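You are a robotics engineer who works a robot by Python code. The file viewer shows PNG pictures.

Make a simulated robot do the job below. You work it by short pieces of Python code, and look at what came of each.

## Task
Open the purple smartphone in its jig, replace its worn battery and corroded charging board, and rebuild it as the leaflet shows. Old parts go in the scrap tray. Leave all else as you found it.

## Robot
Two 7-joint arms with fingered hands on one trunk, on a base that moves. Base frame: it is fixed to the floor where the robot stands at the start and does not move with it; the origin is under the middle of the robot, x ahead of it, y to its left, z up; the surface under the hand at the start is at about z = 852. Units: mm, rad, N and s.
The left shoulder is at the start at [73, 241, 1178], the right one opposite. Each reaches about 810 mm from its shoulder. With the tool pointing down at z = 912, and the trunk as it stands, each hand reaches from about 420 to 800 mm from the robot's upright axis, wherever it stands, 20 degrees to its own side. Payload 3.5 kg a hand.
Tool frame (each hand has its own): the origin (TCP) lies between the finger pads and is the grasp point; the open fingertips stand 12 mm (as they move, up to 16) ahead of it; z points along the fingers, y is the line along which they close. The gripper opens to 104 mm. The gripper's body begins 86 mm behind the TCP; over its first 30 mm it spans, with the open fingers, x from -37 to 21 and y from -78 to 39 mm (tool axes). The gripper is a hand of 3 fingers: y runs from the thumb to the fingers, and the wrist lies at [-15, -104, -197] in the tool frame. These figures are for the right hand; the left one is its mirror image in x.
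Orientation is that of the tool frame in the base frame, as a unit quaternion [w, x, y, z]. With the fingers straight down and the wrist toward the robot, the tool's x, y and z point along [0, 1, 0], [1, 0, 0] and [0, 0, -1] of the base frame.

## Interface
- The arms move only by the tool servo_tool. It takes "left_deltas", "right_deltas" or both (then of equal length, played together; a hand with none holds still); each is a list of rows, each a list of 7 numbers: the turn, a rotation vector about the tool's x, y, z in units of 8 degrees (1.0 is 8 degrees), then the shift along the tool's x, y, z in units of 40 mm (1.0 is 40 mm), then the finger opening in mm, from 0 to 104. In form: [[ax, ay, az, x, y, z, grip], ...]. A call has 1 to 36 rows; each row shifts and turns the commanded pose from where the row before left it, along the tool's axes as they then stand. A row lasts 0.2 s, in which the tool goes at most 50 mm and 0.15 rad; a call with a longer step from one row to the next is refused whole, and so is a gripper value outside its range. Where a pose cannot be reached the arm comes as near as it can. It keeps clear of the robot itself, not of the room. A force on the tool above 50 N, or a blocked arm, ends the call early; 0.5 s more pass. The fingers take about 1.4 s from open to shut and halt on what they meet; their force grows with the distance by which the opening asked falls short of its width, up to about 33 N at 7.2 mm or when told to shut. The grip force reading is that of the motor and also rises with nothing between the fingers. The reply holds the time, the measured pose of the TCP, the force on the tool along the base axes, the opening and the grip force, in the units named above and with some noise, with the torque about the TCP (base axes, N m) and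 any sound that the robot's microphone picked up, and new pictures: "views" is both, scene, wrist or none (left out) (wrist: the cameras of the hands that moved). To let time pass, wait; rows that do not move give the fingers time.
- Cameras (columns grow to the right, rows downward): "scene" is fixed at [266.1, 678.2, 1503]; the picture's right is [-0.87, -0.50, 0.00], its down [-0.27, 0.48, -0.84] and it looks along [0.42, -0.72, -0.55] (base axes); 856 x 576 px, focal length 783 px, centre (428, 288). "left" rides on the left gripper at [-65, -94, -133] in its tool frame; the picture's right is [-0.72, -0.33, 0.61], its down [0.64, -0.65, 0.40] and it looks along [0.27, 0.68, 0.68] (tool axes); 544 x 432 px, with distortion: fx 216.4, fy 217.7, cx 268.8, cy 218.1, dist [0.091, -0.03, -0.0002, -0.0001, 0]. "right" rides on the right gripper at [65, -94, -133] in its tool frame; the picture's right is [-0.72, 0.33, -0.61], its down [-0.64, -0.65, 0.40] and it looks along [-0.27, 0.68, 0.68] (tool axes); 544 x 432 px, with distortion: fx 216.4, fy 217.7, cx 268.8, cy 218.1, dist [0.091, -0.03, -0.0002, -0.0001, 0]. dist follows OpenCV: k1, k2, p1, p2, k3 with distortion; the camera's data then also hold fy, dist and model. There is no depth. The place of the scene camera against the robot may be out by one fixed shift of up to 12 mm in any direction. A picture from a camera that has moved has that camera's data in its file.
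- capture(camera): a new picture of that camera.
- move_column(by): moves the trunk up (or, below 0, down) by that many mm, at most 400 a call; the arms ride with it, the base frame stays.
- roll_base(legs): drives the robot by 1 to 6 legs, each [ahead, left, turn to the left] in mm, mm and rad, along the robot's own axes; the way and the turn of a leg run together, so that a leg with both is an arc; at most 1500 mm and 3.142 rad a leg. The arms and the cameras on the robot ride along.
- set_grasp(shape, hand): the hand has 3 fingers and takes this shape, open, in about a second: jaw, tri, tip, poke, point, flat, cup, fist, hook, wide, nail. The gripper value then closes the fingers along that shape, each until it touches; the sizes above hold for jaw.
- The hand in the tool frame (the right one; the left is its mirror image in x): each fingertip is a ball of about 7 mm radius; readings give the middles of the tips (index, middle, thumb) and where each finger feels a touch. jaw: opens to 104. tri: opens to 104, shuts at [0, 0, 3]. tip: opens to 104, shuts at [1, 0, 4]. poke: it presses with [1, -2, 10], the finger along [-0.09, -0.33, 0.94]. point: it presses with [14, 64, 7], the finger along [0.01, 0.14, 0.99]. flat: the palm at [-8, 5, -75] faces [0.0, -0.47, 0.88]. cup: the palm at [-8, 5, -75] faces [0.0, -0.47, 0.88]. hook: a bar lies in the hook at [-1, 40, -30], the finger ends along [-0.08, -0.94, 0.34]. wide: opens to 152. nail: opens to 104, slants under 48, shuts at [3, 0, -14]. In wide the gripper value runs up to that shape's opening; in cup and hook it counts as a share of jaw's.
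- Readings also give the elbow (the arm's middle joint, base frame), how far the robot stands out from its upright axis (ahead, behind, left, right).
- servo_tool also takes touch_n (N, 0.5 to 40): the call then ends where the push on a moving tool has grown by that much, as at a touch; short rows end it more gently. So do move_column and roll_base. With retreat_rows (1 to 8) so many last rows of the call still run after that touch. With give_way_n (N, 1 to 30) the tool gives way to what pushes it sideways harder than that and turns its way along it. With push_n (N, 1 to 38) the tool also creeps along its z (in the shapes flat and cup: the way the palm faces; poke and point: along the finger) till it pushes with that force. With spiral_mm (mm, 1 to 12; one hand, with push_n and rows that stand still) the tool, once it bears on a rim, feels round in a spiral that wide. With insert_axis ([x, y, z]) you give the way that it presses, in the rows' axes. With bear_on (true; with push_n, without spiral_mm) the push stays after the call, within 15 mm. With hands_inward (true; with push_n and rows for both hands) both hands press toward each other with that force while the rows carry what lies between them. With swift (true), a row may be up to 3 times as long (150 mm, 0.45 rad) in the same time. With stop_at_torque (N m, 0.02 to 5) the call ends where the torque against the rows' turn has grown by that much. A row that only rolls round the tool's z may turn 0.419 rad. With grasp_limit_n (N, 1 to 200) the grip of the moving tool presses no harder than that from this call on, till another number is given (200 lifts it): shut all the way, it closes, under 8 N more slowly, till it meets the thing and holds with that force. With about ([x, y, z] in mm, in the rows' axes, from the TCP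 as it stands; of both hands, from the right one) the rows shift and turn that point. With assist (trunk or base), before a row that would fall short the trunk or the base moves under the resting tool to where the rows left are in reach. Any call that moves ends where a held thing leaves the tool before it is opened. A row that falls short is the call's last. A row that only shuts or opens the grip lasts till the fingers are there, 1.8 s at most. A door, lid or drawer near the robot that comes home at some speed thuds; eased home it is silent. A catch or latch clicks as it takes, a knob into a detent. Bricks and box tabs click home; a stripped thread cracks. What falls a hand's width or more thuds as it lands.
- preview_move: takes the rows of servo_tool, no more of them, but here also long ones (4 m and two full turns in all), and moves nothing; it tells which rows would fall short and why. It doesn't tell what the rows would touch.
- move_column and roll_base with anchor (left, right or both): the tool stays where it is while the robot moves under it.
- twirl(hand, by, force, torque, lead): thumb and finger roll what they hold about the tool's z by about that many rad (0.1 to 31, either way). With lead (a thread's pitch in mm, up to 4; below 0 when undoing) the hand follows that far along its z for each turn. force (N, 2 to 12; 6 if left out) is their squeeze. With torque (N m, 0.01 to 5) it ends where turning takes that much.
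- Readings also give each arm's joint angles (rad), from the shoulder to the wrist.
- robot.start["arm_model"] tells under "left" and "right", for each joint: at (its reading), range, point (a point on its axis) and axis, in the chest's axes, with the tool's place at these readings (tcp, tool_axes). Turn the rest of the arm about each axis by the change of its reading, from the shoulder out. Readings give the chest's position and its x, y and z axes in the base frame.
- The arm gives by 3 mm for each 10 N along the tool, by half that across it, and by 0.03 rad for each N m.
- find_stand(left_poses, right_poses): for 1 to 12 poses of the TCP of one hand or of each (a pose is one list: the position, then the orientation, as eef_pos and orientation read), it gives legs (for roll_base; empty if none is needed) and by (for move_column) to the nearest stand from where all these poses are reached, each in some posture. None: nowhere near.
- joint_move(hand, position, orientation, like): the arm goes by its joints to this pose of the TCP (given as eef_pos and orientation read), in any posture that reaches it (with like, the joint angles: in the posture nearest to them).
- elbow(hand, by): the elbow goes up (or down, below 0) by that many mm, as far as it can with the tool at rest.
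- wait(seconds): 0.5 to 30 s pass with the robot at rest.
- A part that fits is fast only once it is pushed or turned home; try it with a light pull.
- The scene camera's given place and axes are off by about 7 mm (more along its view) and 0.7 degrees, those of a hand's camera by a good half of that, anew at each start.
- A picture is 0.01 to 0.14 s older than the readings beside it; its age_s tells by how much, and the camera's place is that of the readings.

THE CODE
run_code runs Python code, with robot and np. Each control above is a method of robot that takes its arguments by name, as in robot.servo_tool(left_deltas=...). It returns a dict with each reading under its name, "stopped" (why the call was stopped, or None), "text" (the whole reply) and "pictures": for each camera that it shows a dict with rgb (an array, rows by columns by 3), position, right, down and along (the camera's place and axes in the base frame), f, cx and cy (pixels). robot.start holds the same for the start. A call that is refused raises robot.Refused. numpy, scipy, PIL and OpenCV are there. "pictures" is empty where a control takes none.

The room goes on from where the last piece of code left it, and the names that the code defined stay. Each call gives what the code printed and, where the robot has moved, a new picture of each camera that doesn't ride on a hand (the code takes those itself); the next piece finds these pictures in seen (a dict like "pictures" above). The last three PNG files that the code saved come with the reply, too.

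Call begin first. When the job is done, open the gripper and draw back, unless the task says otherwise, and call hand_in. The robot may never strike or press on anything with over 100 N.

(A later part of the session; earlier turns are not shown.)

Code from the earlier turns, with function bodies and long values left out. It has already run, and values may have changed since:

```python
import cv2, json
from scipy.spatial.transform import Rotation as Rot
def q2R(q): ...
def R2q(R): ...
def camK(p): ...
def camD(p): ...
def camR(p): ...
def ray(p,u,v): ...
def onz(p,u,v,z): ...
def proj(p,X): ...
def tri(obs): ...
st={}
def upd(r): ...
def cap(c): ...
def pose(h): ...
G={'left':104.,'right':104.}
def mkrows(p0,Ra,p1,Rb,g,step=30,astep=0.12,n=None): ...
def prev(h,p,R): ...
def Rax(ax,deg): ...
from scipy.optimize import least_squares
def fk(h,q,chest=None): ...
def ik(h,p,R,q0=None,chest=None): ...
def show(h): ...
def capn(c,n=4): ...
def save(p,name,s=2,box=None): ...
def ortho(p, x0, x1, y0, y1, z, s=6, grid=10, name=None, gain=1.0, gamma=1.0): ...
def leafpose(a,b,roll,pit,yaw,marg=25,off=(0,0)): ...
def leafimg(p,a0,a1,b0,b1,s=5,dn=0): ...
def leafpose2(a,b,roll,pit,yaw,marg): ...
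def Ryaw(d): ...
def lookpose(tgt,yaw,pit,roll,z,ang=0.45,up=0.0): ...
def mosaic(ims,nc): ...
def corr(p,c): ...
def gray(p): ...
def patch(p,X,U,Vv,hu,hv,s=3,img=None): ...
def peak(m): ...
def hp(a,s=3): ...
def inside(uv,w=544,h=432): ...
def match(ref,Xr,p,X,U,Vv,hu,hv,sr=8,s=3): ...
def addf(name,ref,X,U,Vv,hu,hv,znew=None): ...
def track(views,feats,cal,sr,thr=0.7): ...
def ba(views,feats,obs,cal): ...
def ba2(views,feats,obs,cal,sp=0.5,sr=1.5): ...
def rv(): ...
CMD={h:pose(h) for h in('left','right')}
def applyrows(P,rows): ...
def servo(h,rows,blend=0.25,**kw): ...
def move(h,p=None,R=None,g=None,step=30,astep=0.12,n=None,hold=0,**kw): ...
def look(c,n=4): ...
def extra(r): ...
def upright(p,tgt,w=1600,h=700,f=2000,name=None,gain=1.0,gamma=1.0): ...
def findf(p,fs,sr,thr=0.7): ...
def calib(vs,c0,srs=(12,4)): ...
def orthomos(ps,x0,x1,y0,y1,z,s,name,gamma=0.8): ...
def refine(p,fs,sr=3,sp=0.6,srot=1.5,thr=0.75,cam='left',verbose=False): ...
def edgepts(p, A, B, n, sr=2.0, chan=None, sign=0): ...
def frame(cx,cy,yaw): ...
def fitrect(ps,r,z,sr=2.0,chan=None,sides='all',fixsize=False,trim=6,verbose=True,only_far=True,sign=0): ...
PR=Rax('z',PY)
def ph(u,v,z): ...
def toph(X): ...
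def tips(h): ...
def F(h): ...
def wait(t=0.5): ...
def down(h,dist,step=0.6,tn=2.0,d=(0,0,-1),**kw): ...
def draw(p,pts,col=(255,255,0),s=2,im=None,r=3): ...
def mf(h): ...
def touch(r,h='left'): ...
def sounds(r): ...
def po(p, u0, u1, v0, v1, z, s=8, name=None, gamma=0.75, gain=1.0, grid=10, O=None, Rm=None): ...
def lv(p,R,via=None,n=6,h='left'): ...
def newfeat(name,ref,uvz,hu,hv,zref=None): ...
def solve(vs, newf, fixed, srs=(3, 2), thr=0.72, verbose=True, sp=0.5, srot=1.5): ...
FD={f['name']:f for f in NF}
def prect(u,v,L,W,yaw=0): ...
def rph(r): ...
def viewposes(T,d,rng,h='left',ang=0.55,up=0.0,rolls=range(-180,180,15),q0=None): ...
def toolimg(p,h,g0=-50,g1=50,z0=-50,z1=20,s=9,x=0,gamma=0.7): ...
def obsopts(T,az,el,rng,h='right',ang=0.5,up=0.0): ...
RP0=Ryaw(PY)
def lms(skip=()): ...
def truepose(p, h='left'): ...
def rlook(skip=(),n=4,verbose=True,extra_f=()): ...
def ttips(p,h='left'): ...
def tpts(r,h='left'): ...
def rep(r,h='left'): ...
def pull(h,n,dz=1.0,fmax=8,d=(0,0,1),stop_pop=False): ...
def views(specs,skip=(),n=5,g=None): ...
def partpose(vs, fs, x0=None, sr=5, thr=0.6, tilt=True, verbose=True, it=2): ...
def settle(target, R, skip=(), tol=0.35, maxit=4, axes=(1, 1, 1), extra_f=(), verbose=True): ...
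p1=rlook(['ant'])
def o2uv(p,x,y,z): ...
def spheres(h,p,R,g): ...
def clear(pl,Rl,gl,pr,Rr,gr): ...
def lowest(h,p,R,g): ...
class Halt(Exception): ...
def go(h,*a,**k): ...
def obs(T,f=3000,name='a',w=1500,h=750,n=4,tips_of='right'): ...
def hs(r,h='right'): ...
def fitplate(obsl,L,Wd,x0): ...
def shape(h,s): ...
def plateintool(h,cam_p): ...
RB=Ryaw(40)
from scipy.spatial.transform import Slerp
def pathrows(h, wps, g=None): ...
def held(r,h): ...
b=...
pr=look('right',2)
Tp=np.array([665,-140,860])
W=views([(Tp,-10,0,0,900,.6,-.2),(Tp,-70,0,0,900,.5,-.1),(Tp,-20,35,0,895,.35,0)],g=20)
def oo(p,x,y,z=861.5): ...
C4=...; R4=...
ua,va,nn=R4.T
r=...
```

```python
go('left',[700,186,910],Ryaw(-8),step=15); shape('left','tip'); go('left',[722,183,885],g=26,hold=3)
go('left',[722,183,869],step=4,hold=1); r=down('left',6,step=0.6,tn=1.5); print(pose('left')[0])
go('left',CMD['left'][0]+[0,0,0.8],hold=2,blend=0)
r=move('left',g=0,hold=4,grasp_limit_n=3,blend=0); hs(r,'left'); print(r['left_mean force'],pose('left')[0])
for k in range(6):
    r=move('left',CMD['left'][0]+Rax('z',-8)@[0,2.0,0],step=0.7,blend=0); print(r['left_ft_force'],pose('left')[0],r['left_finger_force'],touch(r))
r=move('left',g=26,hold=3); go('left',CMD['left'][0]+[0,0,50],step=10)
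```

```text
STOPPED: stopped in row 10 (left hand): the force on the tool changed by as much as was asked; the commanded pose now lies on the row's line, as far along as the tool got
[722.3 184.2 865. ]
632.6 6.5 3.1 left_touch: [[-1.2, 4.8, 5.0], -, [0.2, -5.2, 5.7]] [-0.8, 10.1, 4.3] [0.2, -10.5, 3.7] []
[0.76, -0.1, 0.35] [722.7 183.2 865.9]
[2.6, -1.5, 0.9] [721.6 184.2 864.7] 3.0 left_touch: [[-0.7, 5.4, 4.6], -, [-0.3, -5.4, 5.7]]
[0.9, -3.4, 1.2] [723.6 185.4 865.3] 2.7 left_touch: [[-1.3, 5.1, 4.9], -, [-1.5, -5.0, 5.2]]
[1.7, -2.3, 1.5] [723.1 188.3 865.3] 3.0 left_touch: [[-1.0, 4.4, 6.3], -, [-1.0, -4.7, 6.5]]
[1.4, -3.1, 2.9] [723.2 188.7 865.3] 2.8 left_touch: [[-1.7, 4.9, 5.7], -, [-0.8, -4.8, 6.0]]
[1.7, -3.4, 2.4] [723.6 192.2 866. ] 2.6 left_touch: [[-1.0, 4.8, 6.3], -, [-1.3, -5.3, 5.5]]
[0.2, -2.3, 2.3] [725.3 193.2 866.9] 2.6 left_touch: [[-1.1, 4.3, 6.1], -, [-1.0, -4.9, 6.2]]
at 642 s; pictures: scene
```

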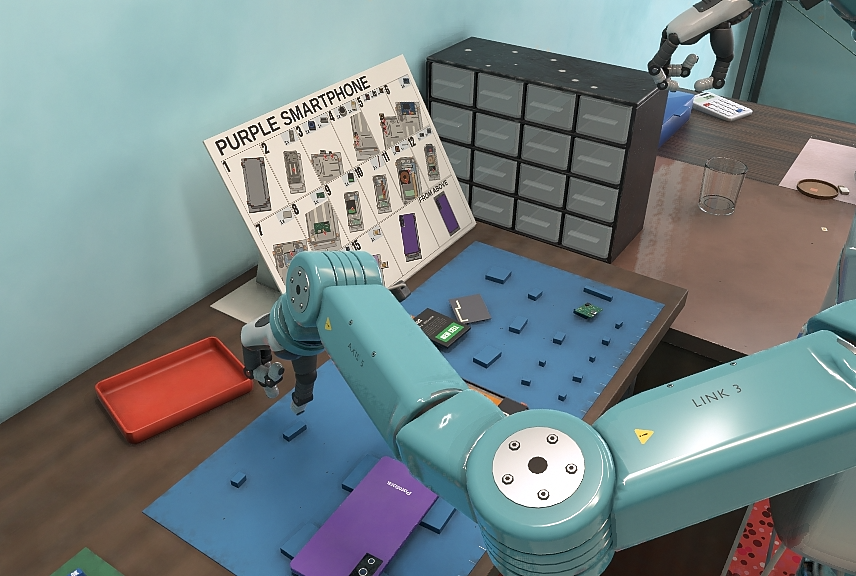

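```python
PART={}
def defpart(name,C,R,L,Wd,fs):
    PART[name]=dict(C=np.array(C,float),R=R,L=L,W=Wd,fs=[(f,R.T@(f['X']-C),R.T@f['U'],R.T@f['V']) for f in fs])
def edgepts3(p,A,B,nrm,n,sr):
    t=(B-A)/np.linalg.norm(B-A);ds=np.arange(-sr-1,sr+1.01,0.1);out=[];img=p['rgb'].astype(np.float32)
    for a in np.linspace(0,1,n):
        X=A+(B-A)*a
        uv=proj(p,X+ds[None,:,None]*nrm+np.linspace(-1.5,1.5,7)[:,None,None]*t).astype(np.float32)
        if not inside(uv,img.shape[1],img.shape[0]): continue
        pr_=cv2.remap(img,uv[...,0],uv[...,1],cv2.INTER_CUBIC).mean(0)
        g=np.linalg.norm(np.gradient(cv2.GaussianBlur(pr_,(1,0),sigmaX=0.01,sigmaY=3),axis=0),axis=1)
        i=10+np.argmax(g[10:-10])
        if i in(10,len(ds)-11) or g[i]*10<8: continue
        out.append(X+nrm*ds[i])
    return out
def trackp(vs,name,C,R,srs=(4,2,1.5),flat=False,edges=True,thr=0.65,verbose=True,zsig=None,near=True):
    P=PART[name];C=np.array(C,float);Ci,Ri=C.copy(),R.copy()
    for sr in srs:
        ob=[];eo=[]
        for v in vs:
            for f,l,U,Vv in P['fs']:
                Tm,_=patch(f['refp'],f['X'],f['U'],f['V'],f['hu']+6,f['hv']+6,3);Tm=hp(Tm)[18:-18,18:-18]
                X=C+R@l;s3=int(np.ceil(sr))
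                I,_=patch(v,X,R@U,R@Vv,f['hu']+s3,f['hv']+s3,3);pk=peak(cv2.matchTemplate(hp(I),Tm,cv2.TM_CCOEFF_NORMED))
                if pk and pk[2]>thr:
                    Y=X+R@U*(pk[0]/3-s3)+R@Vv*(pk[1]/3-s3)
                    if inside(patch(v,Y,R@U,R@Vv,f['hu'],f['hv'],1)[1],v['rgb'].shape[1],v['rgb'].shape[0]): ob.append((v,l,proj(v,Y),pk[2]))
            if edges:
                for ax,sg in[(0,1),(0,-1),(1,1),(1,-1)]:
                    hl=(P['L'],P['W'])[ax]/2;ho=(P['W'],P['L'])[ax]/2-1.5
                    nrm=R[:,ax]*sg;t=R[:,1-ax];mid=C+nrm*hl;far=(v['position']-mid)@nrm<0
                    if not(far or near): continue
                    for X in edgepts3(v,mid-t*ho,mid+t*ho,nrm,int(np.clip(ho/2,3,12)),sr):
                        o,d=v['position'],X-v['position'];eo.append((ax,sg,hl,o,d/np.linalg.norm(d),1.0 if far else 0.4))
        if not ob and not eo: print('not found'); return C,R
        def res(x):
            Cx=C+x[:3];Rx=Rot.from_rotvec(x[3:]/100).as_matrix()@R;out=[(proj(v,Cx+Rx@l)-uv)/0.2 for v,l,uv,_ in ob]
            for ax,sg,hl,o,d,w in eo:
                A=Cx+Rx[:,ax]*sg*hl;n_=np.cross(Rx[:,1-ax],d);out.append([w*(A-o)@n_/np.linalg.norm(n_)/0.4])
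            e=Rot.from_matrix(Rx@Ri.T).as_rotvec()
            pri=np.r_[(Cx-Ci)/[20,20,zsig or(0.02 if flat else 10)],e/([1e-4,1e-4,1] if flat else [.2,.2,1])]
            return np.concatenate(out+[pri])
        ss=least_squares(res,np.zeros(6),loss='cauchy',f_scale=1.5);C=C+ss.x[:3];R=Rot.from_rotvec(ss.x[3:]/100).as_matrix()@R
    if verbose: print(name,'C',C,'rel seat',PR.T@(C-P['C']),'rot',Rot.from_matrix(PR.T@R).as_euler('xyz',degrees=True),'nf',len(ob),np.round([o[3] for o in ob],2),'ne',len(eo),'med',np.median(np.abs(ss.fun[:-6])).round(2))
    return C,R
def outline(p,name,C,R,T=None,f=2400,w=800,h=650,gamma=0.75):
    P=PART[name];vp=upright(p,C if T is None else T,w=w,h=h,f=f,gamma=gamma);im=vp['rgb'].copy()
    for a,b in[(1,1),(1,-1),(-1,-1),(-1,1)]:
        X=C+R@[a*P['L']/2,b*P['W']/2,0]
        for dd in(R[:,0]*-a,R[:,1]*-b):
            cv2.line(im,tuple(proj(vp,X).round().astype(int).tolist()),tuple(proj(vp,X+dd*3).round().astype(int).tolist()),(0,255,0),1)
    return im
defpart('ant',ph(55.6,-10.45,882.47),PR,47.4,50.7,[FD['antL'],FD['antR']])
defpart('spk',ph(-64.5,-9.85,882.33),PR,29.2,49.4,[FD['spk']])
shape('left','nail'); 
Tp=C4
W=views([(Tp,-10,0,0,900,.6,-.2),(Tp,-50,0,0,900,.4,-.1),(Tp,-30,25,0,900,.35,0),(Tp,10,0,0,900,.3,0)],g=48)
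C4,R4=trackp(W,'ant',C4,R4); save(mosaic([outline(w,'ant',C4,R4,f=1800) for w in W],2),'a',1)
```

```text
ant C [ 660.03 -130.18  860.29] rel seat [  36.71 -178.37  -22.18] rot [-10.31   1.5   50.18] nf 8 [0.99 0.99 0.99 1.   0.99 0.98 0.98 0.98] ne 170 med 0.3
at 654 s; pictures: scene, a.png
```

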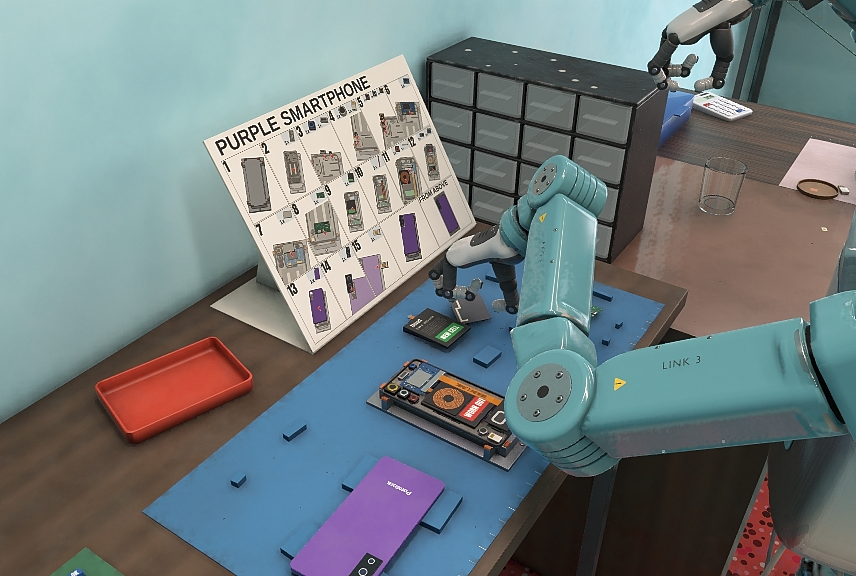

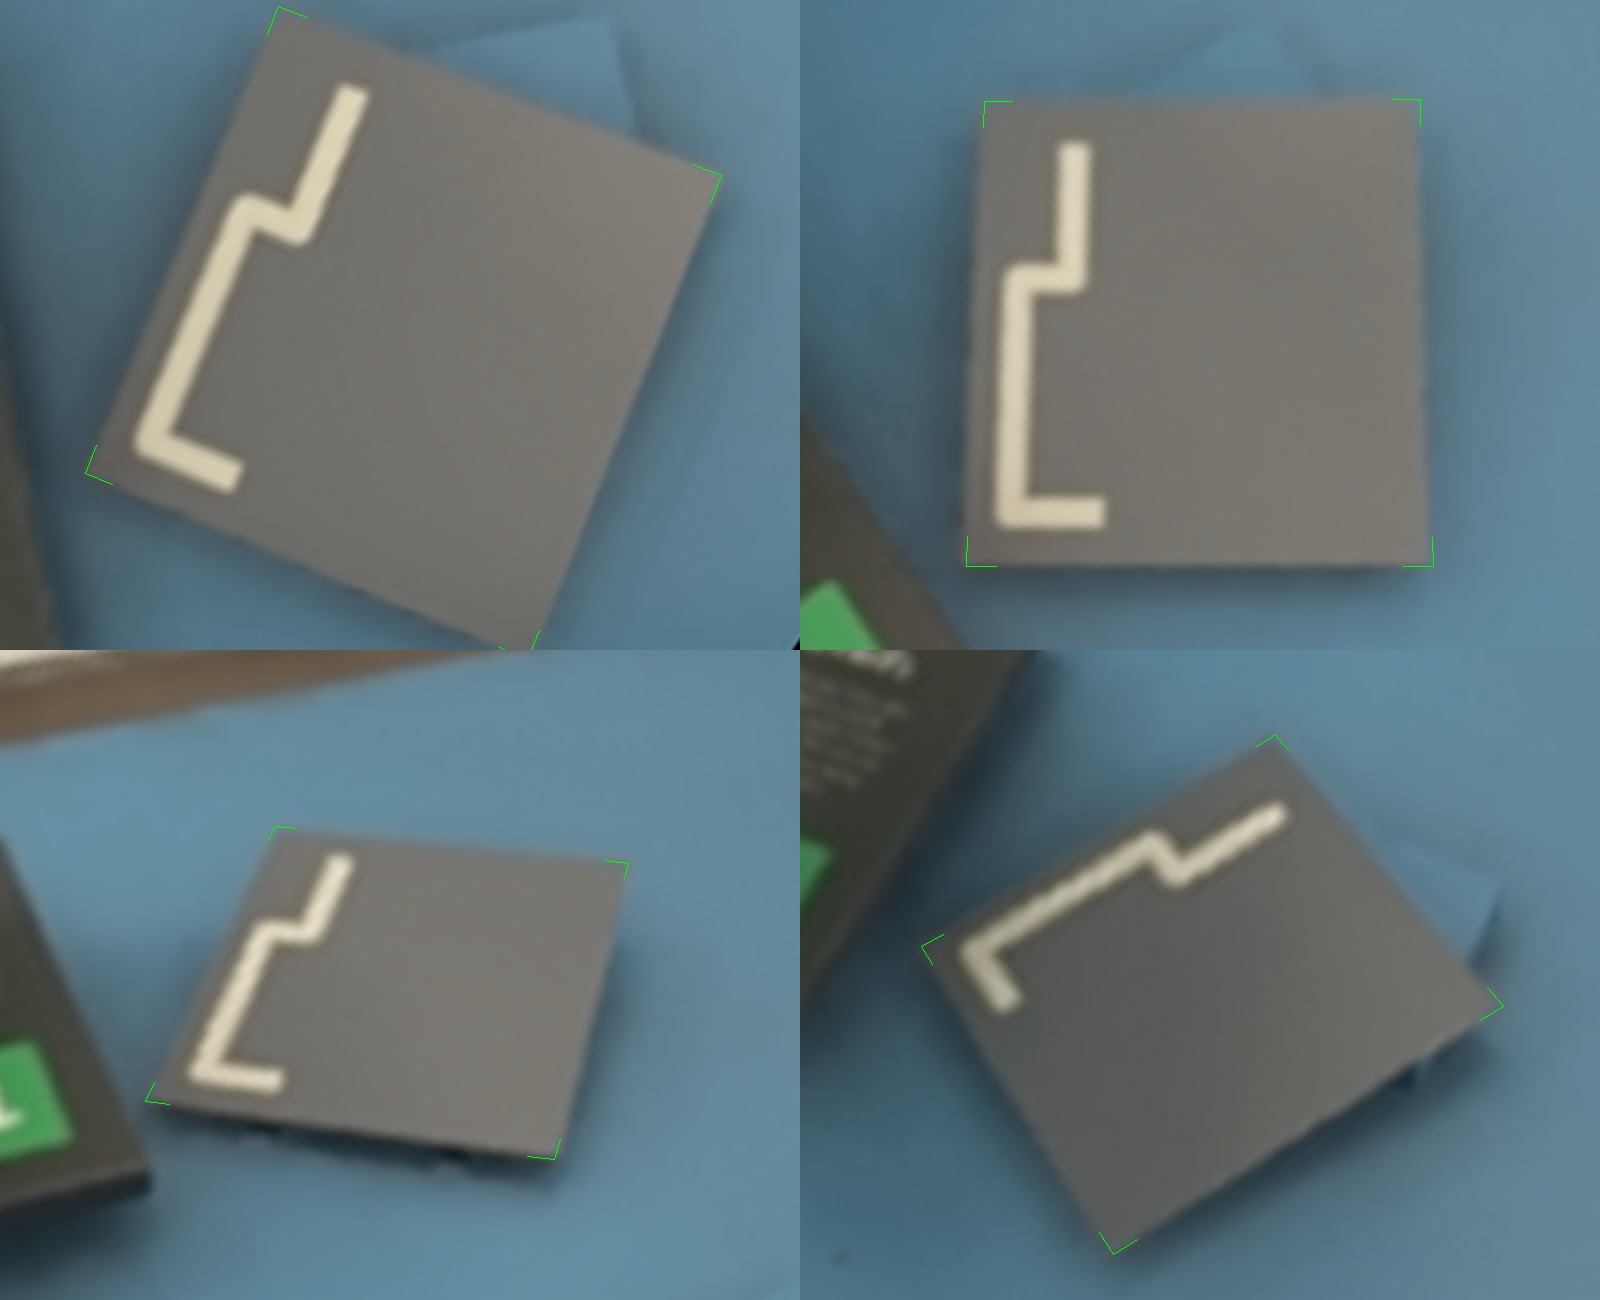

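```python
ua,va,nn=R4.T
yt=-va.copy(); yt[2]=np.sin(np.radians(8.8)); yt/=np.linalg.norm(yt)
xt=ua-yt*(ua@yt); xt/=np.linalg.norm(xt); Rg=np.array([xt,yt,np.cross(xt,yt)]).T; print(Rg)
Tg=C4+Rg[:,2]*9.3+Rg[:,0]*1.0+Rg[:,1]*0.3
go('left',Tg+[0,0,35],Rg,step=12); go('left',Tg-Rg[:,2]*7,step=5,hold=2)
p=rlook(); pt,Rt=truepose(p); print(Rt.T@(C4-pt))
e=Rt.T@(C4-pt)-np.array([-1,-0.3,0]); e[2]=0
go('left',CMD['left'][0]+Rt@e+Rg[:,2]*2,hold=1,blend=0)
r=down('left',8,step=0.6,tn=1.5,d=Rg[:,2]); r=move('left',hold=3,blend=0); hs(r,'left')
p=rlook(); pt,Rt=truepose(p); print([Rt.T@(C4+va*s_*25.3-pt) for s_ in(1,-1)])
upright(p,C4,w=1200,h=900,f=2000,name='a',gamma=0.75);
```

```text
[[ 0.69  0.72  0.09]
 [ 0.73 -0.68 -0.12]
 [-0.03  0.15 -0.99]]
no landmarks
[-0.09 -0.16 -3.05]
STOPPED: stopped in row 12 (left hand): the force on the tool changed by as much as was asked; the commanded pose now lies on the row's line, as far along as the tool got
662.3 48.0 0.2 None [-0.5, 31.8, -14.0] [-1.9, -32.2, -13.6] []
no landmarks
[array([ -2.28, -25.79,  -9.76]), array([ -2.14,  24.79, -11.12])]
at 662 s; pictures: scene, a.png
```

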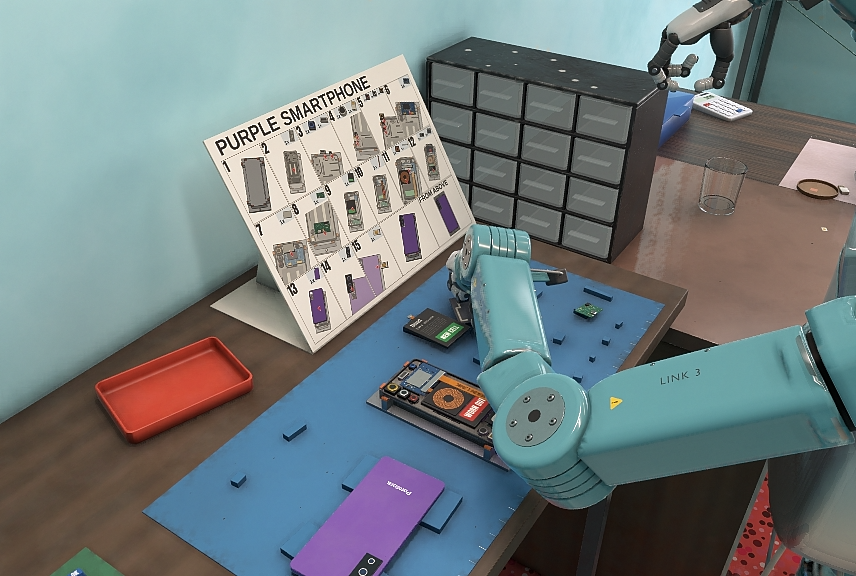

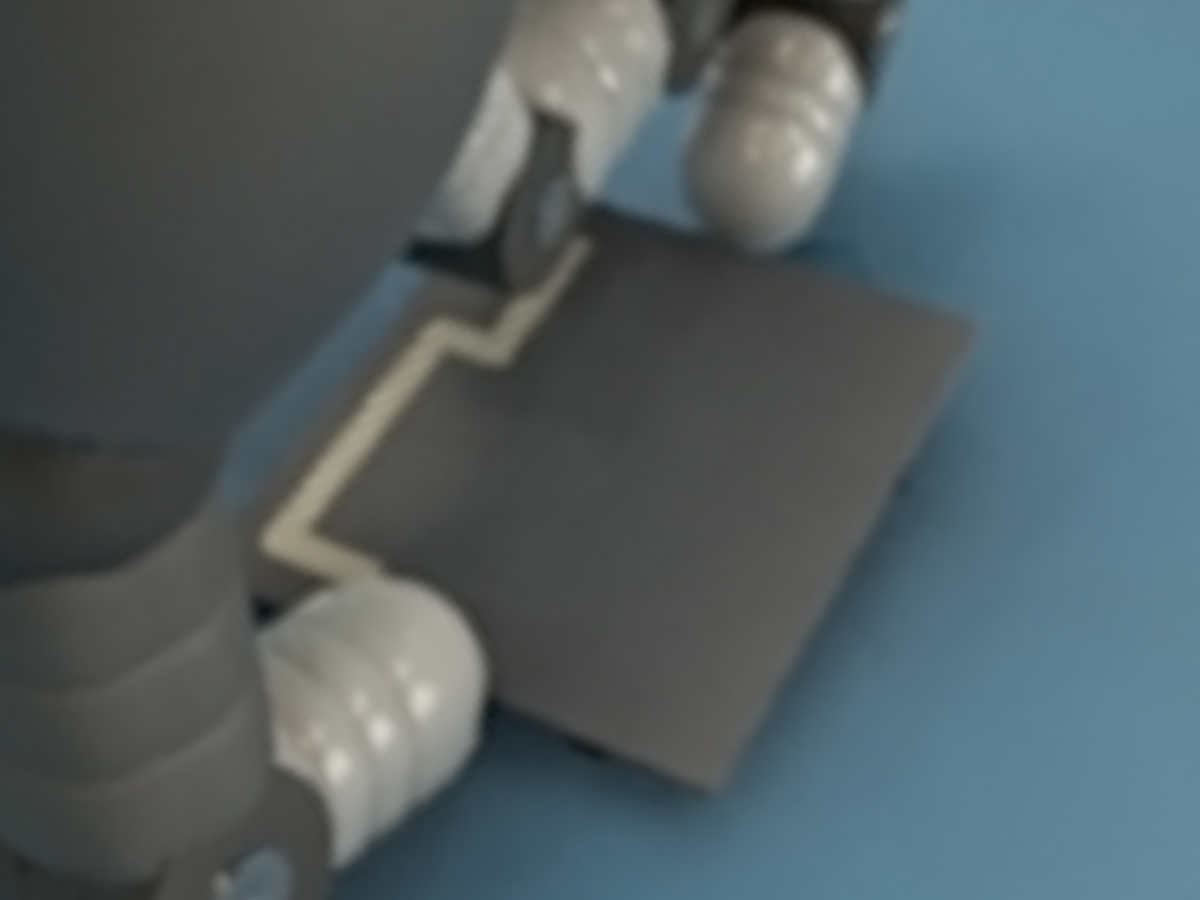

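```python
r=move('left',g=20,hold=3,grasp_limit_n=18,blend=0); hs(r,'left'); print(r['left_mean force'])
r=move('left',CMD['left'][0]+[0,0,2],step=1,hold=2,blend=0); hs(r,'left'); print(r['left_mean force'])
r=move('left',CMD['left'][0]+[0,0,3],step=1,hold=2,blend=0); hs(r,'left'); print(r['left_mean force'])
b=CMD['left'][0].copy()
p1=look('left',2)
for i in range(5):
    if not held(r,'left'): break
    for dd in([0,0,4],[0,0,0],[0,-4,2],[0,0,0],[4,0,2],[0,0,0]):
        r=move('left',b+dd,blend=0)
        if r['stopped']: break
    hs(r,'left')
p=look('left',2); save(np.hstack([upright(q,C4,w=900,h=800,f=1700,gamma=0.75)['rgb'] for q in(p1,p)]),'a',1)
```

```text
663.3 42.7 5.3 left_touch: [[1.3, 26.3, -8.4], -, [-2.0, -25.0, -8.0]] [-1.0, 27.7, -14.5] [-1.7, -30.1, -14.1] []
[-1.32, 0.84, 2.24]
664.2 42.7 6.0 left_touch: [[-0.3, 26.1, -8.7], -, [-1.1, -24.9, -8.0]] [-1.2, 28.7, -13.9] [-1.7, -30.1, -14.1] []
[0.07, 0.42, 0.41]
STOPPED: stopped in row 4 (left hand): the held thing left the tool; the commanded pose is now the measured one
665.4 22.7 8.3 None [-3.4, 18.2, -13.3] [-2.3, -20.1, -14.8] []
Traceback (most recent call last):
  File "code76", line 4, in <module>
    r=move('left',CMD['left'][0]+[0,0,3],step=1,hold=2,blend=0); hs(r,'left'); print(r['left_mean force'])
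                                                                                     ~^^^^^^^^^^^^^^^^^^^
KeyError: 'left_mean force'
at 666 s; pictures: scene
```

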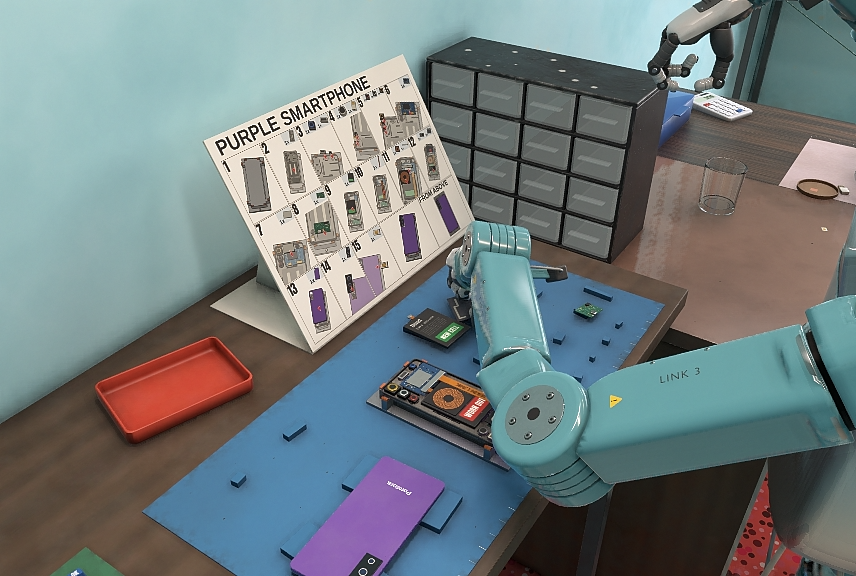

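```python
r=move('left',g=48,hold=3,blend=0); go('left',CMD['left'][0]+[0,0,45],step=8)
W=views([(C4,-10,0,0,900,.6,-.2),(C4,-30,25,0,900,.35,0)],g=34)
C4,R4=trackp(W,'ant',C4,R4,srs=(7,3,1.5))
go('left',[600,-40,940],Ryaw(-20))
Ts=ph(-64,-10,882)
Wn=views([(Ts,-30,0,0,905,.6,-.1),(Ts,-90,0,0,905,.5,-.2)],g=34)
o=[x for x in viewposes(Ts,PR@np.array([0.5,-0.85,-0.17]),150,'left',ang=0.6,rolls=range(-180,180,10)) if lowest('left',x[1],x[2],34)[:12].min()>893]
for x in o[:3]: print(x[0],x[1],x[2][:,2],lowest('left',x[1],x[2],34),x[3:5])
save(np.hstack([po(w,-95,-30,-45,45,882.3,10) for w in Wn]),'a',1)
```

```text
ant C [ 666.79 -135.43  857.06] rel seat [  43.79 -183.17  -25.41] rot [-12.14   5.78  50.04] nf 2 [0.98 0.97] ne 78 med 0.54
40 [589.63  90.96 940.7 ] [ 0.61 -0.63 -0.48] [959. 976. 989. 995. 956. 962. 919. 904. 910. 917. 938. 921. 885. 900.] (0.7272253003083464, 1.0682098579561117)
50 [580.46  83.83 953.64] [ 0.66 -0.62 -0.43] [ 971.  986.  998. 1003.  968.  970.  933.  917.  923.  928.  947.  931.  885.  910.] (0.675935328739973, 1.1278519573711352)
60 [569.24  76.09 964.45] [ 0.71 -0.6  -0.37] [ 979.  993. 1004. 1007.  978.  975.  944.  930.  934.  938.  954.  938.  885.  919.] (0.6227264926263716, 1.141413705350584)
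at 680 s; pictures: scene, a.png
```

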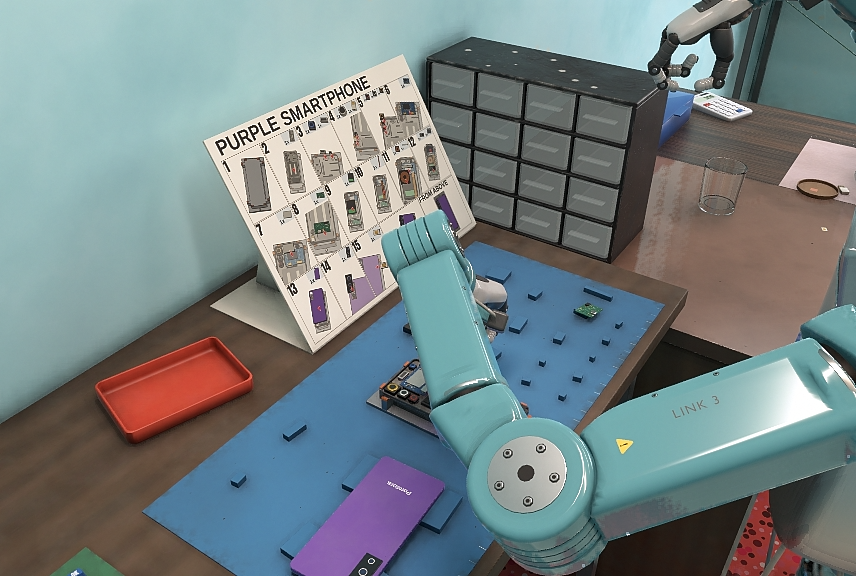

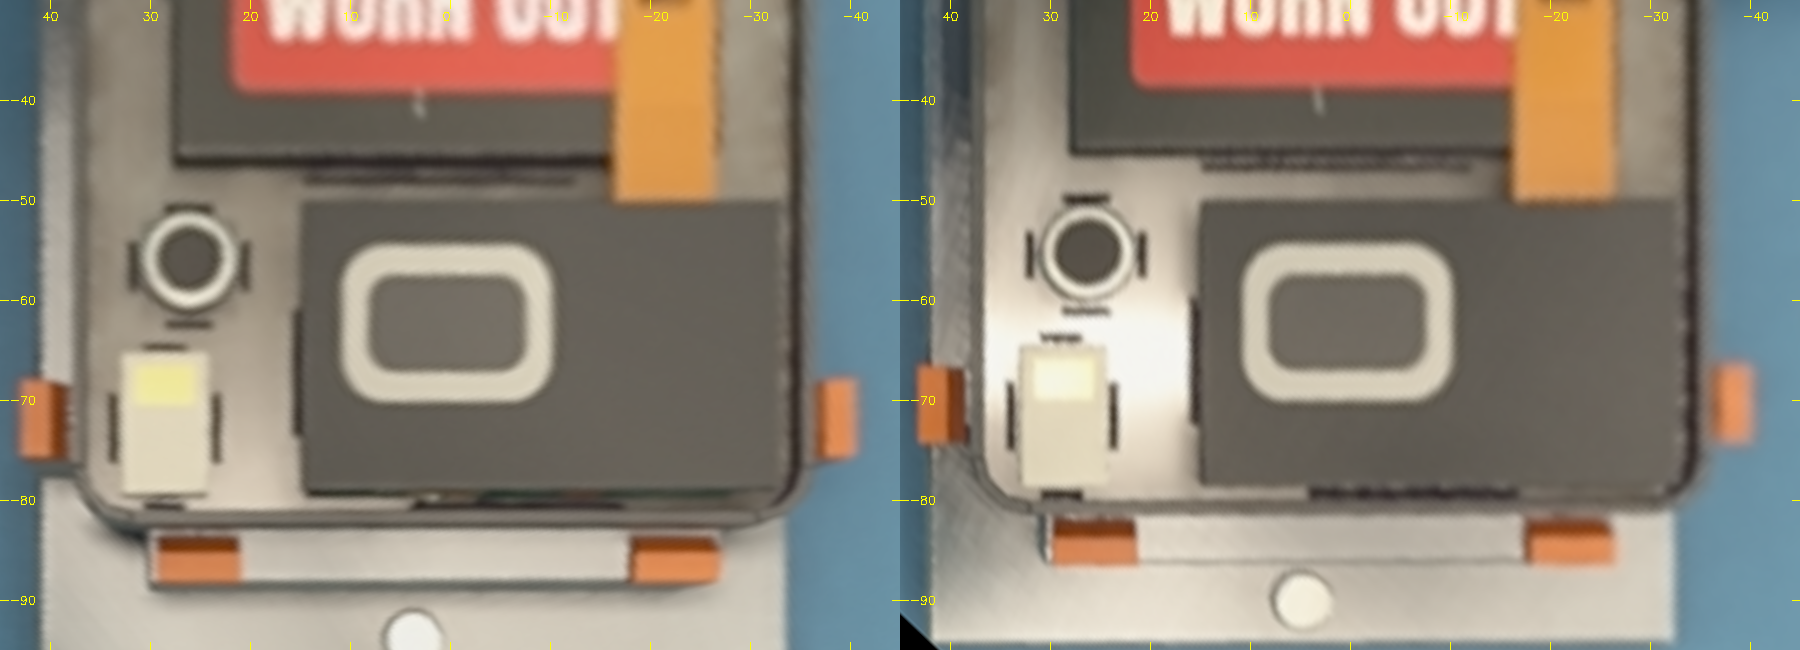

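```python
def approach(T,R,g,ztcp,skip=(),tries=3,tol=0.7,hover=5):
    # T: base xy target for the TCP; ztcp: expected TCP height at touch
    T=np.array([T[0],T[1],ztcp]); 
    go('left',T+[0,0,30],R,g=g,step=20,hold=2); go('left',T+[0,0,hover],step=5,hold=2)
    for k in range(tries):
        p=rlook(skip,n=3,verbose=False); pt,Rt=truepose(p); e=T+[0,0,hover]-pt; print('  hover err',PR.T@e,np.degrees(Rot.from_matrix(R@Rt.T).as_rotvec()),'d' in p)
        if np.abs(e[:2]).max()<tol: break
        go('left',CMD['left'][0]+e*[.7,.7,.5],hold=2,blend=0)
    return p
def land(dist=9,tn=1.5,extra_=0.8):
    r=down('left',dist,step=0.6,tn=tn,blend=0)
    if not r['stopped']: print('no touch')
    r=move('left',CMD['left'][0]-[0,0,extra_],step=0.5,hold=3,blend=0); rep(r); return r
def snapv(T,skip=(),f=2200,name='a',w=1300,h=900):
    p=rlook(skip,verbose=False); print('true',toph(truepose(p)[0])); upright(p,T,w=w,h=h,f=f,name=name,gamma=0.7); return p
approach(ph(-64.2,-6,0),RP0,30,873.0)
r=land(); p=snapv(ph(-64,-10,882))
```

```text
hover err [-1.35 -0.18 -1.1 ] [-0.09 -0.27  0.05] True
  hover err [ 1.14 -1.24  0.99] [-0.06 -0.37  0.07] True
  hover err [-0.68 -0.05 -0.36] [-0.11 -0.2  -0.01] True
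STOPPED: stopped in row 12 (left hand): the force on the tool changed by as much as was asked; the commanded pose now lies on the row's line, as far along as the tool got
[-63.81  -6.63 872.7 ] F [-0.4 -0.   0.5] gap 30.3 gf 0.0 [('idx', [-44.7, -11.8, 880.1])] []
true [-64.6   -5.8  872.65]
at 691 s; pictures: scene, a.png
```

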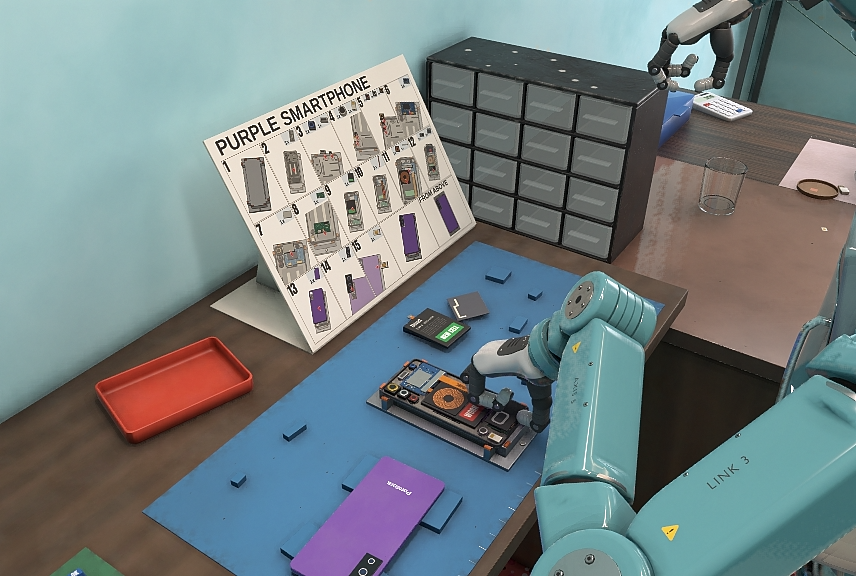

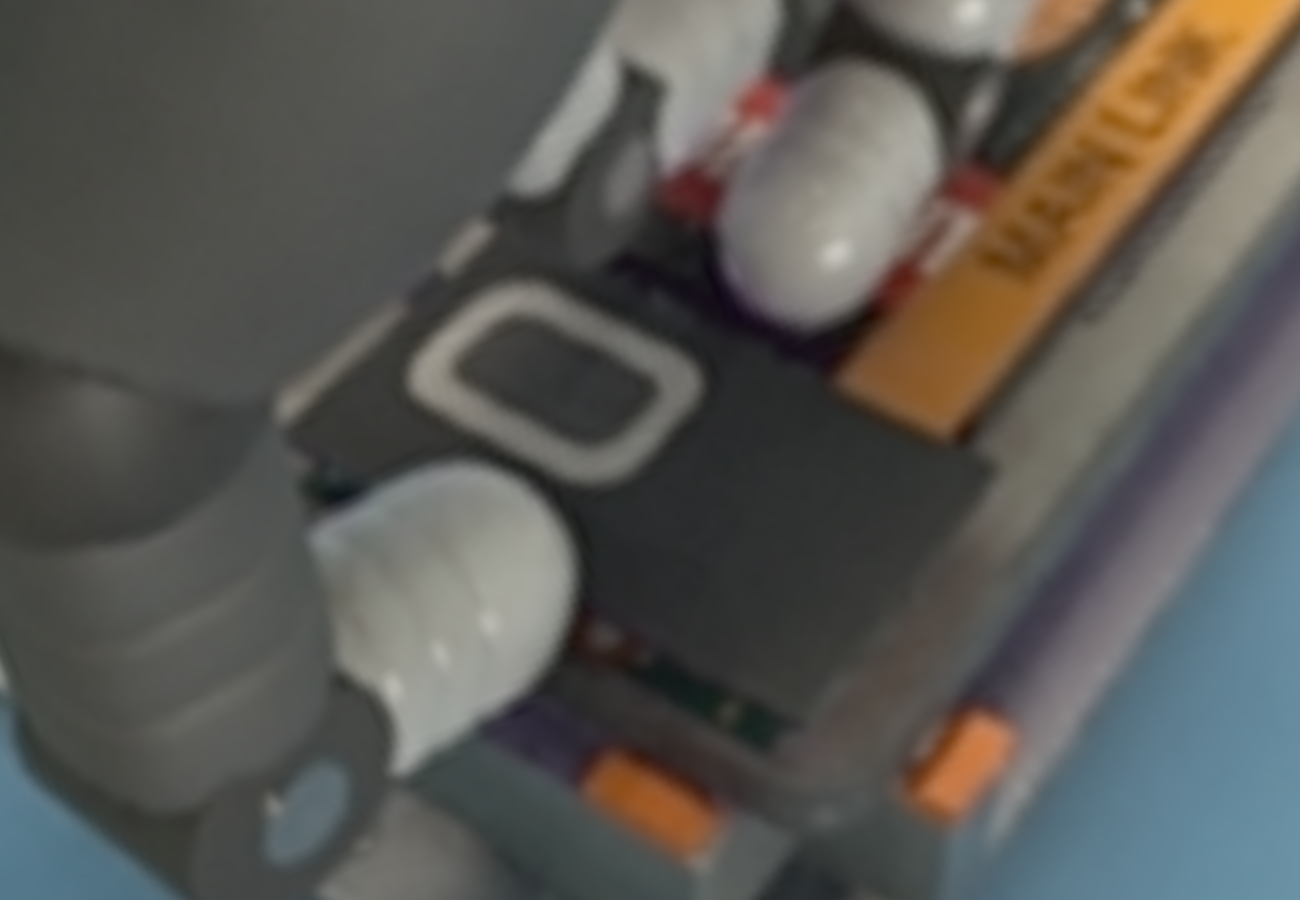

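```python
def rep2(r,h='left'):
    print('t',r['time_s'],toph(pose(h)[0]),'F',(PR.T@np.array(r.get(h+'_mean force',r[h+'_ft_force']))).round(1),'gap',r[h+'_finger_gap'],'gf',r[h+'_finger_force'],[(n,b) for n,a,b in tpts(r,h)],sounds(r))
r=move('left',g=5,hold=3,grasp_limit_n=12,blend=0); rep2(r); print(st['left_fingertips'])
for i in range(3):
    r=move('left',CMD['left'][0]+[0,0,0.8],hold=2,blend=0); rep2(r)
    if r['stopped'] or sounds(r) or r['left_mean force'][2]<-2.2: break
p=snapv(ph(-64,-10,882))
```

```text
t 692.2 [-64.09  -6.85 873.  ] F [-0.9  0.1  1.2] gap 23.2 gf 12.3 [('idx', [2.2, 14.6, -8.3]), ('thb', [2.5, -15.0, -6.9])] []
[[-1.9, 18.8, -13.0], [9.1, -3.6, -54.7], [-2.2, -20.0, -15.3]]
t 692.9 [-64.09  -6.85 873.  ] F [-1.   0.8  0.5] gap 23.2 gf 11.9 [('idx', [2.2, 14.2, -8.1]), ('thb', [2.3, -15.3, -7.0])] []
t 693.6 [-64.19  -6.86 873.  ] F [-0.7  0.2  0. ] gap 23.1 gf 12.0 [('idx', [2.1, 14.4, -7.9]), ('thb', [2.1, -15.0, -6.7])] []
t 694.3 [-64.94  -7.61 873.9 ] F [ 0.5 -0.8 -2.4] gap 22.7 gf 11.9 [('idx', [1.9, 13.9, -7.4]), ('thb', [1.9, -14.9, -7.1])] []
true [-65.8   -8.96 873.22]
at 694 s; pictures: scene, a.png
```

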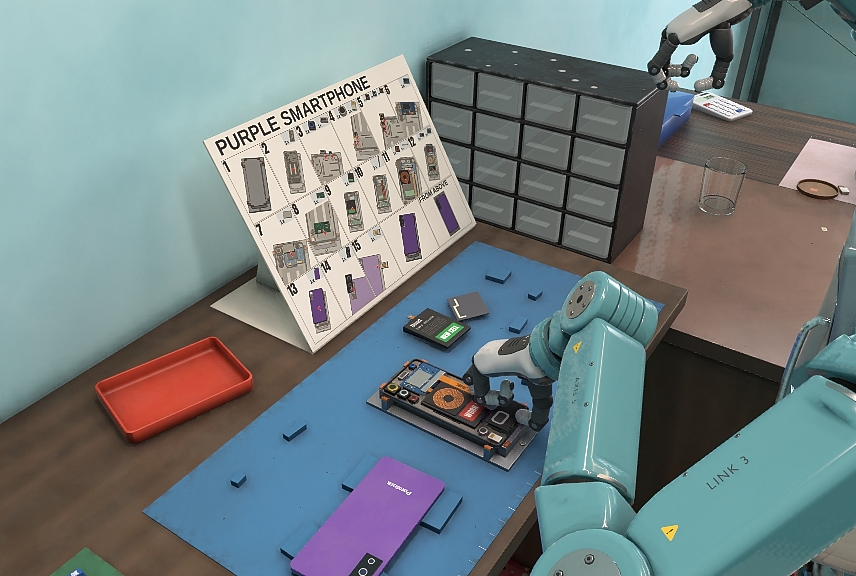

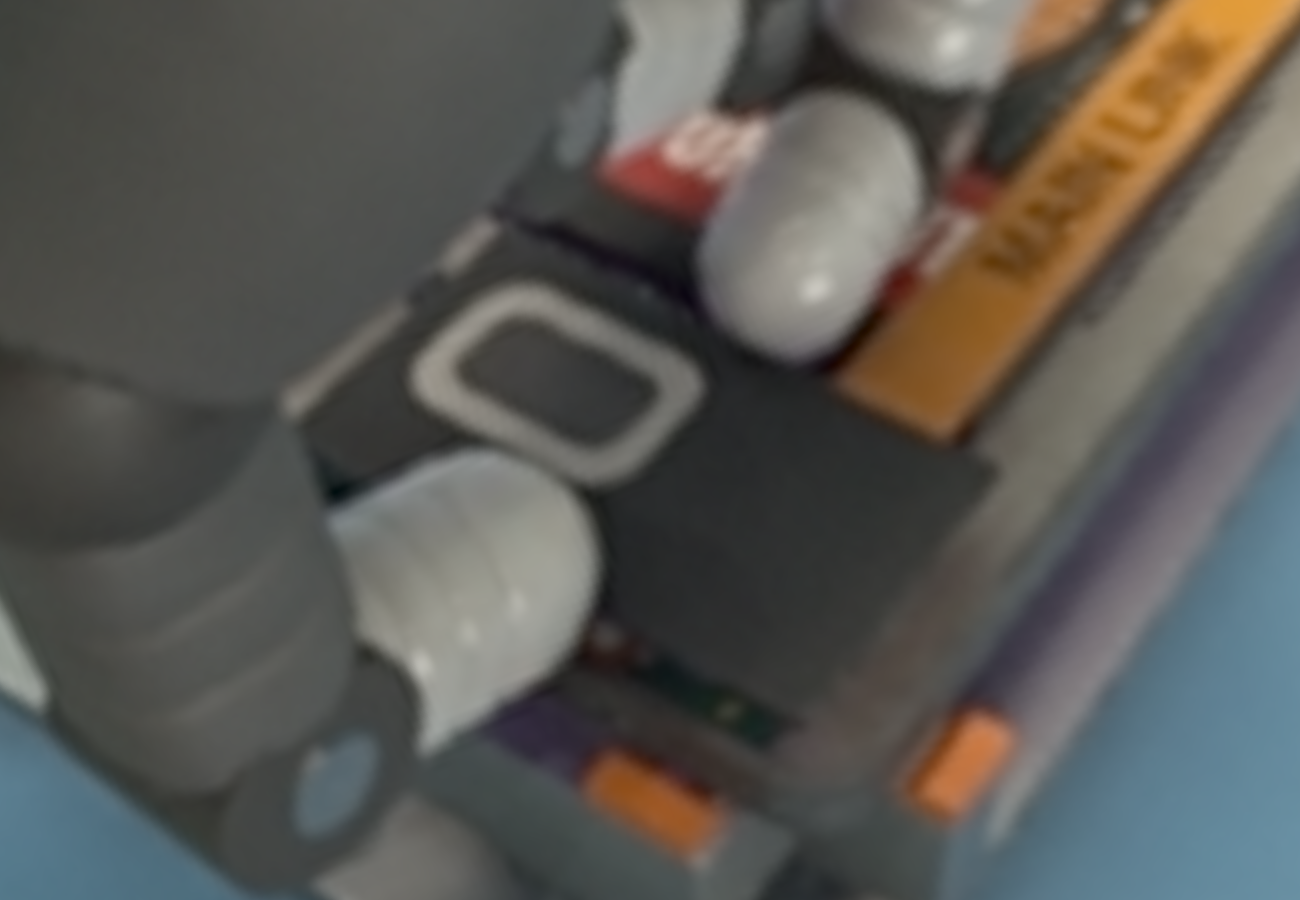

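```python
def popit(maxf=10,n=12,dz=0.8):
    for i in range(n):
        r=move('left',CMD['left'][0]+[0,0,dz],hold=2,blend=0); rep2(r)
        if r['stopped'] or any('pop' in s_ for s_ in sounds(r)): return r,True
        if r['left_mean force'][2]<-maxf: break
    return r,False
r,ok=popit()
if ok and held(r,'left'):
    b=CMD['left'][0].copy(); b[2]=max(b[2]+3,882)
    r=servo('left',pathrows('left',[(b,None,3)]),blend=0); rep2(r)
    p=look('left',1); upright(p,ph(-64,-10,888),w=1300,h=900,f=2200,name='a',gamma=0.7)
```

```text
t 695.0 [-65.04  -7.61 873.9 ] F [ 1.6  1.3 -2. ] gap 22.7 gf 11.5 [('idx', [1.3, 14.5, -6.7]), ('thb', [1.7, -14.5, -6.8])] []
t 695.7 [-64.94  -7.61 874.2 ] F [ 0.7  0.5 -4.9] gap 22.6 gf 12.2 [('idx', [2.8, 14.2, -7.2]), ('thb', [2.7, -15.5, -6.7])] []
t 696.4 [-65.14  -7.72 874.3 ] F [ 2.1  0.5 -5.5] gap 22.3 gf 12.0 [('idx', [1.7, 14.9, -6.7]), ('thb', [1.3, -14.2, -7.5])] []
t 697.1 [-64.42  -6.47 874.6 ] F [-0.   1.6 -7.5] gap 21.9 gf 11.9 [('idx', [2.9, 14.0, -7.0]), ('thb', [1.9, -15.4, -7.7])] []
t 697.9 [-64.    -8.25 877.8 ] F [ 0.2 -0.2 -0.2] gap 22.6 gf 11.9 [('idx', [1.6, 13.2, -8.4]), ('thb', [1.3, -14.8, -6.8])] ['heard: pop']
t 698.6 [-62.56  -7.35 881.8 ] F [ 0.4  0.4 -0.5] gap 22.6 gf 11.8 [('idx', [1.7, 13.9, -8.2]), ('thb', [1.4, -14.4, -6.5])] []
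at 699 s; pictures: scene, a.png
```

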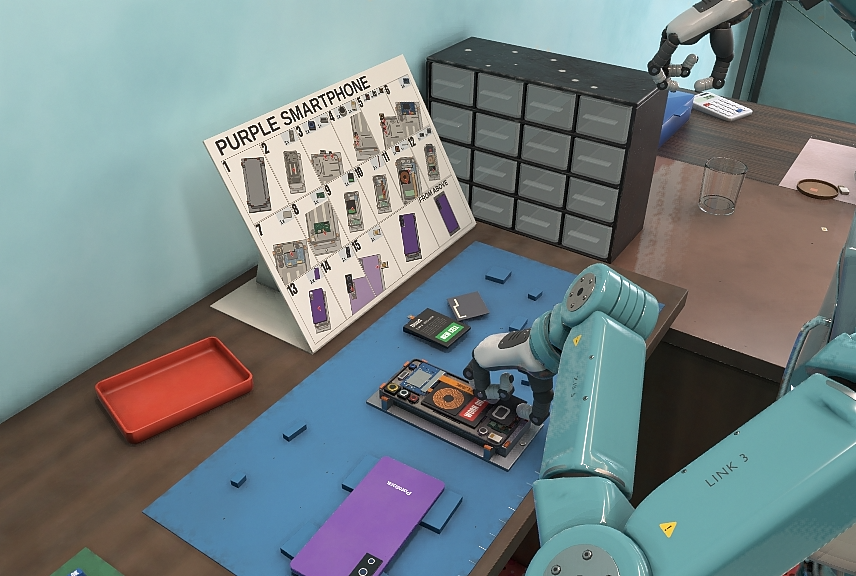

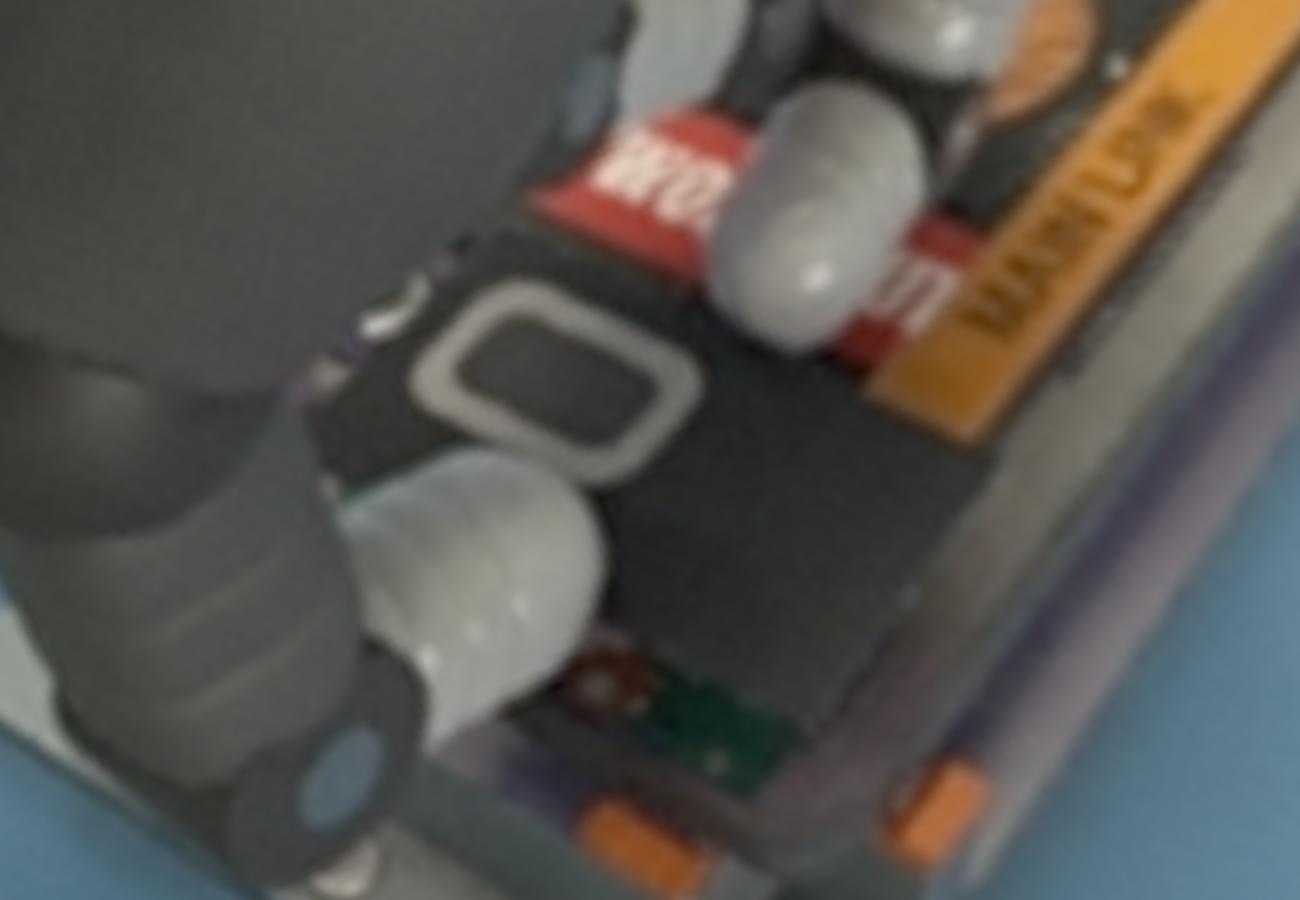

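```python
RC_=Ryaw(-8); tC=np.array([593,-52,0])-RC_@np.array([-2.3,0,0])
r=servo('left',pathrows('left',[([tC[0],tC[1],881],RC_,12),([tC[0],tC[1],862],None,4)]),blend=0); rep2(r)
if held(r,'left'):
    r=down('left',12,step=0.8,tn=1.5,blend=0); rep2(r); print(pose('left')[0])
p=look('left',1); upright(p,[593,-52,865],w=1300,h=900,f=2200,name='a',gamma=0.7);
```

```text
t 702.1 [  19.59 -113.87  862.2 ] F [ 0.  -0.2 -0.1] gap 22.7 gf 11.9 [('idx', [1.8, 14.3, -7.5]), ('thb', [0.9, -14.9, -7.1])] []
STOPPED: stopped in row 6 (left hand): the force on the tool changed by as much as was asked; the commanded pose now lies on the row's line, as far along as the tool got
t 703.8 [  19.52 -115.88  858.1 ] F [0.1 0.7 0.6] gap 22.7 gf 11.7 [('idx', [2.3, 13.4, -9.0]), ('thb', [1.0, -14.8, -7.2])] []
[592.1 -52.7 858.1]
at 704 s; pictures: scene, a.png
```

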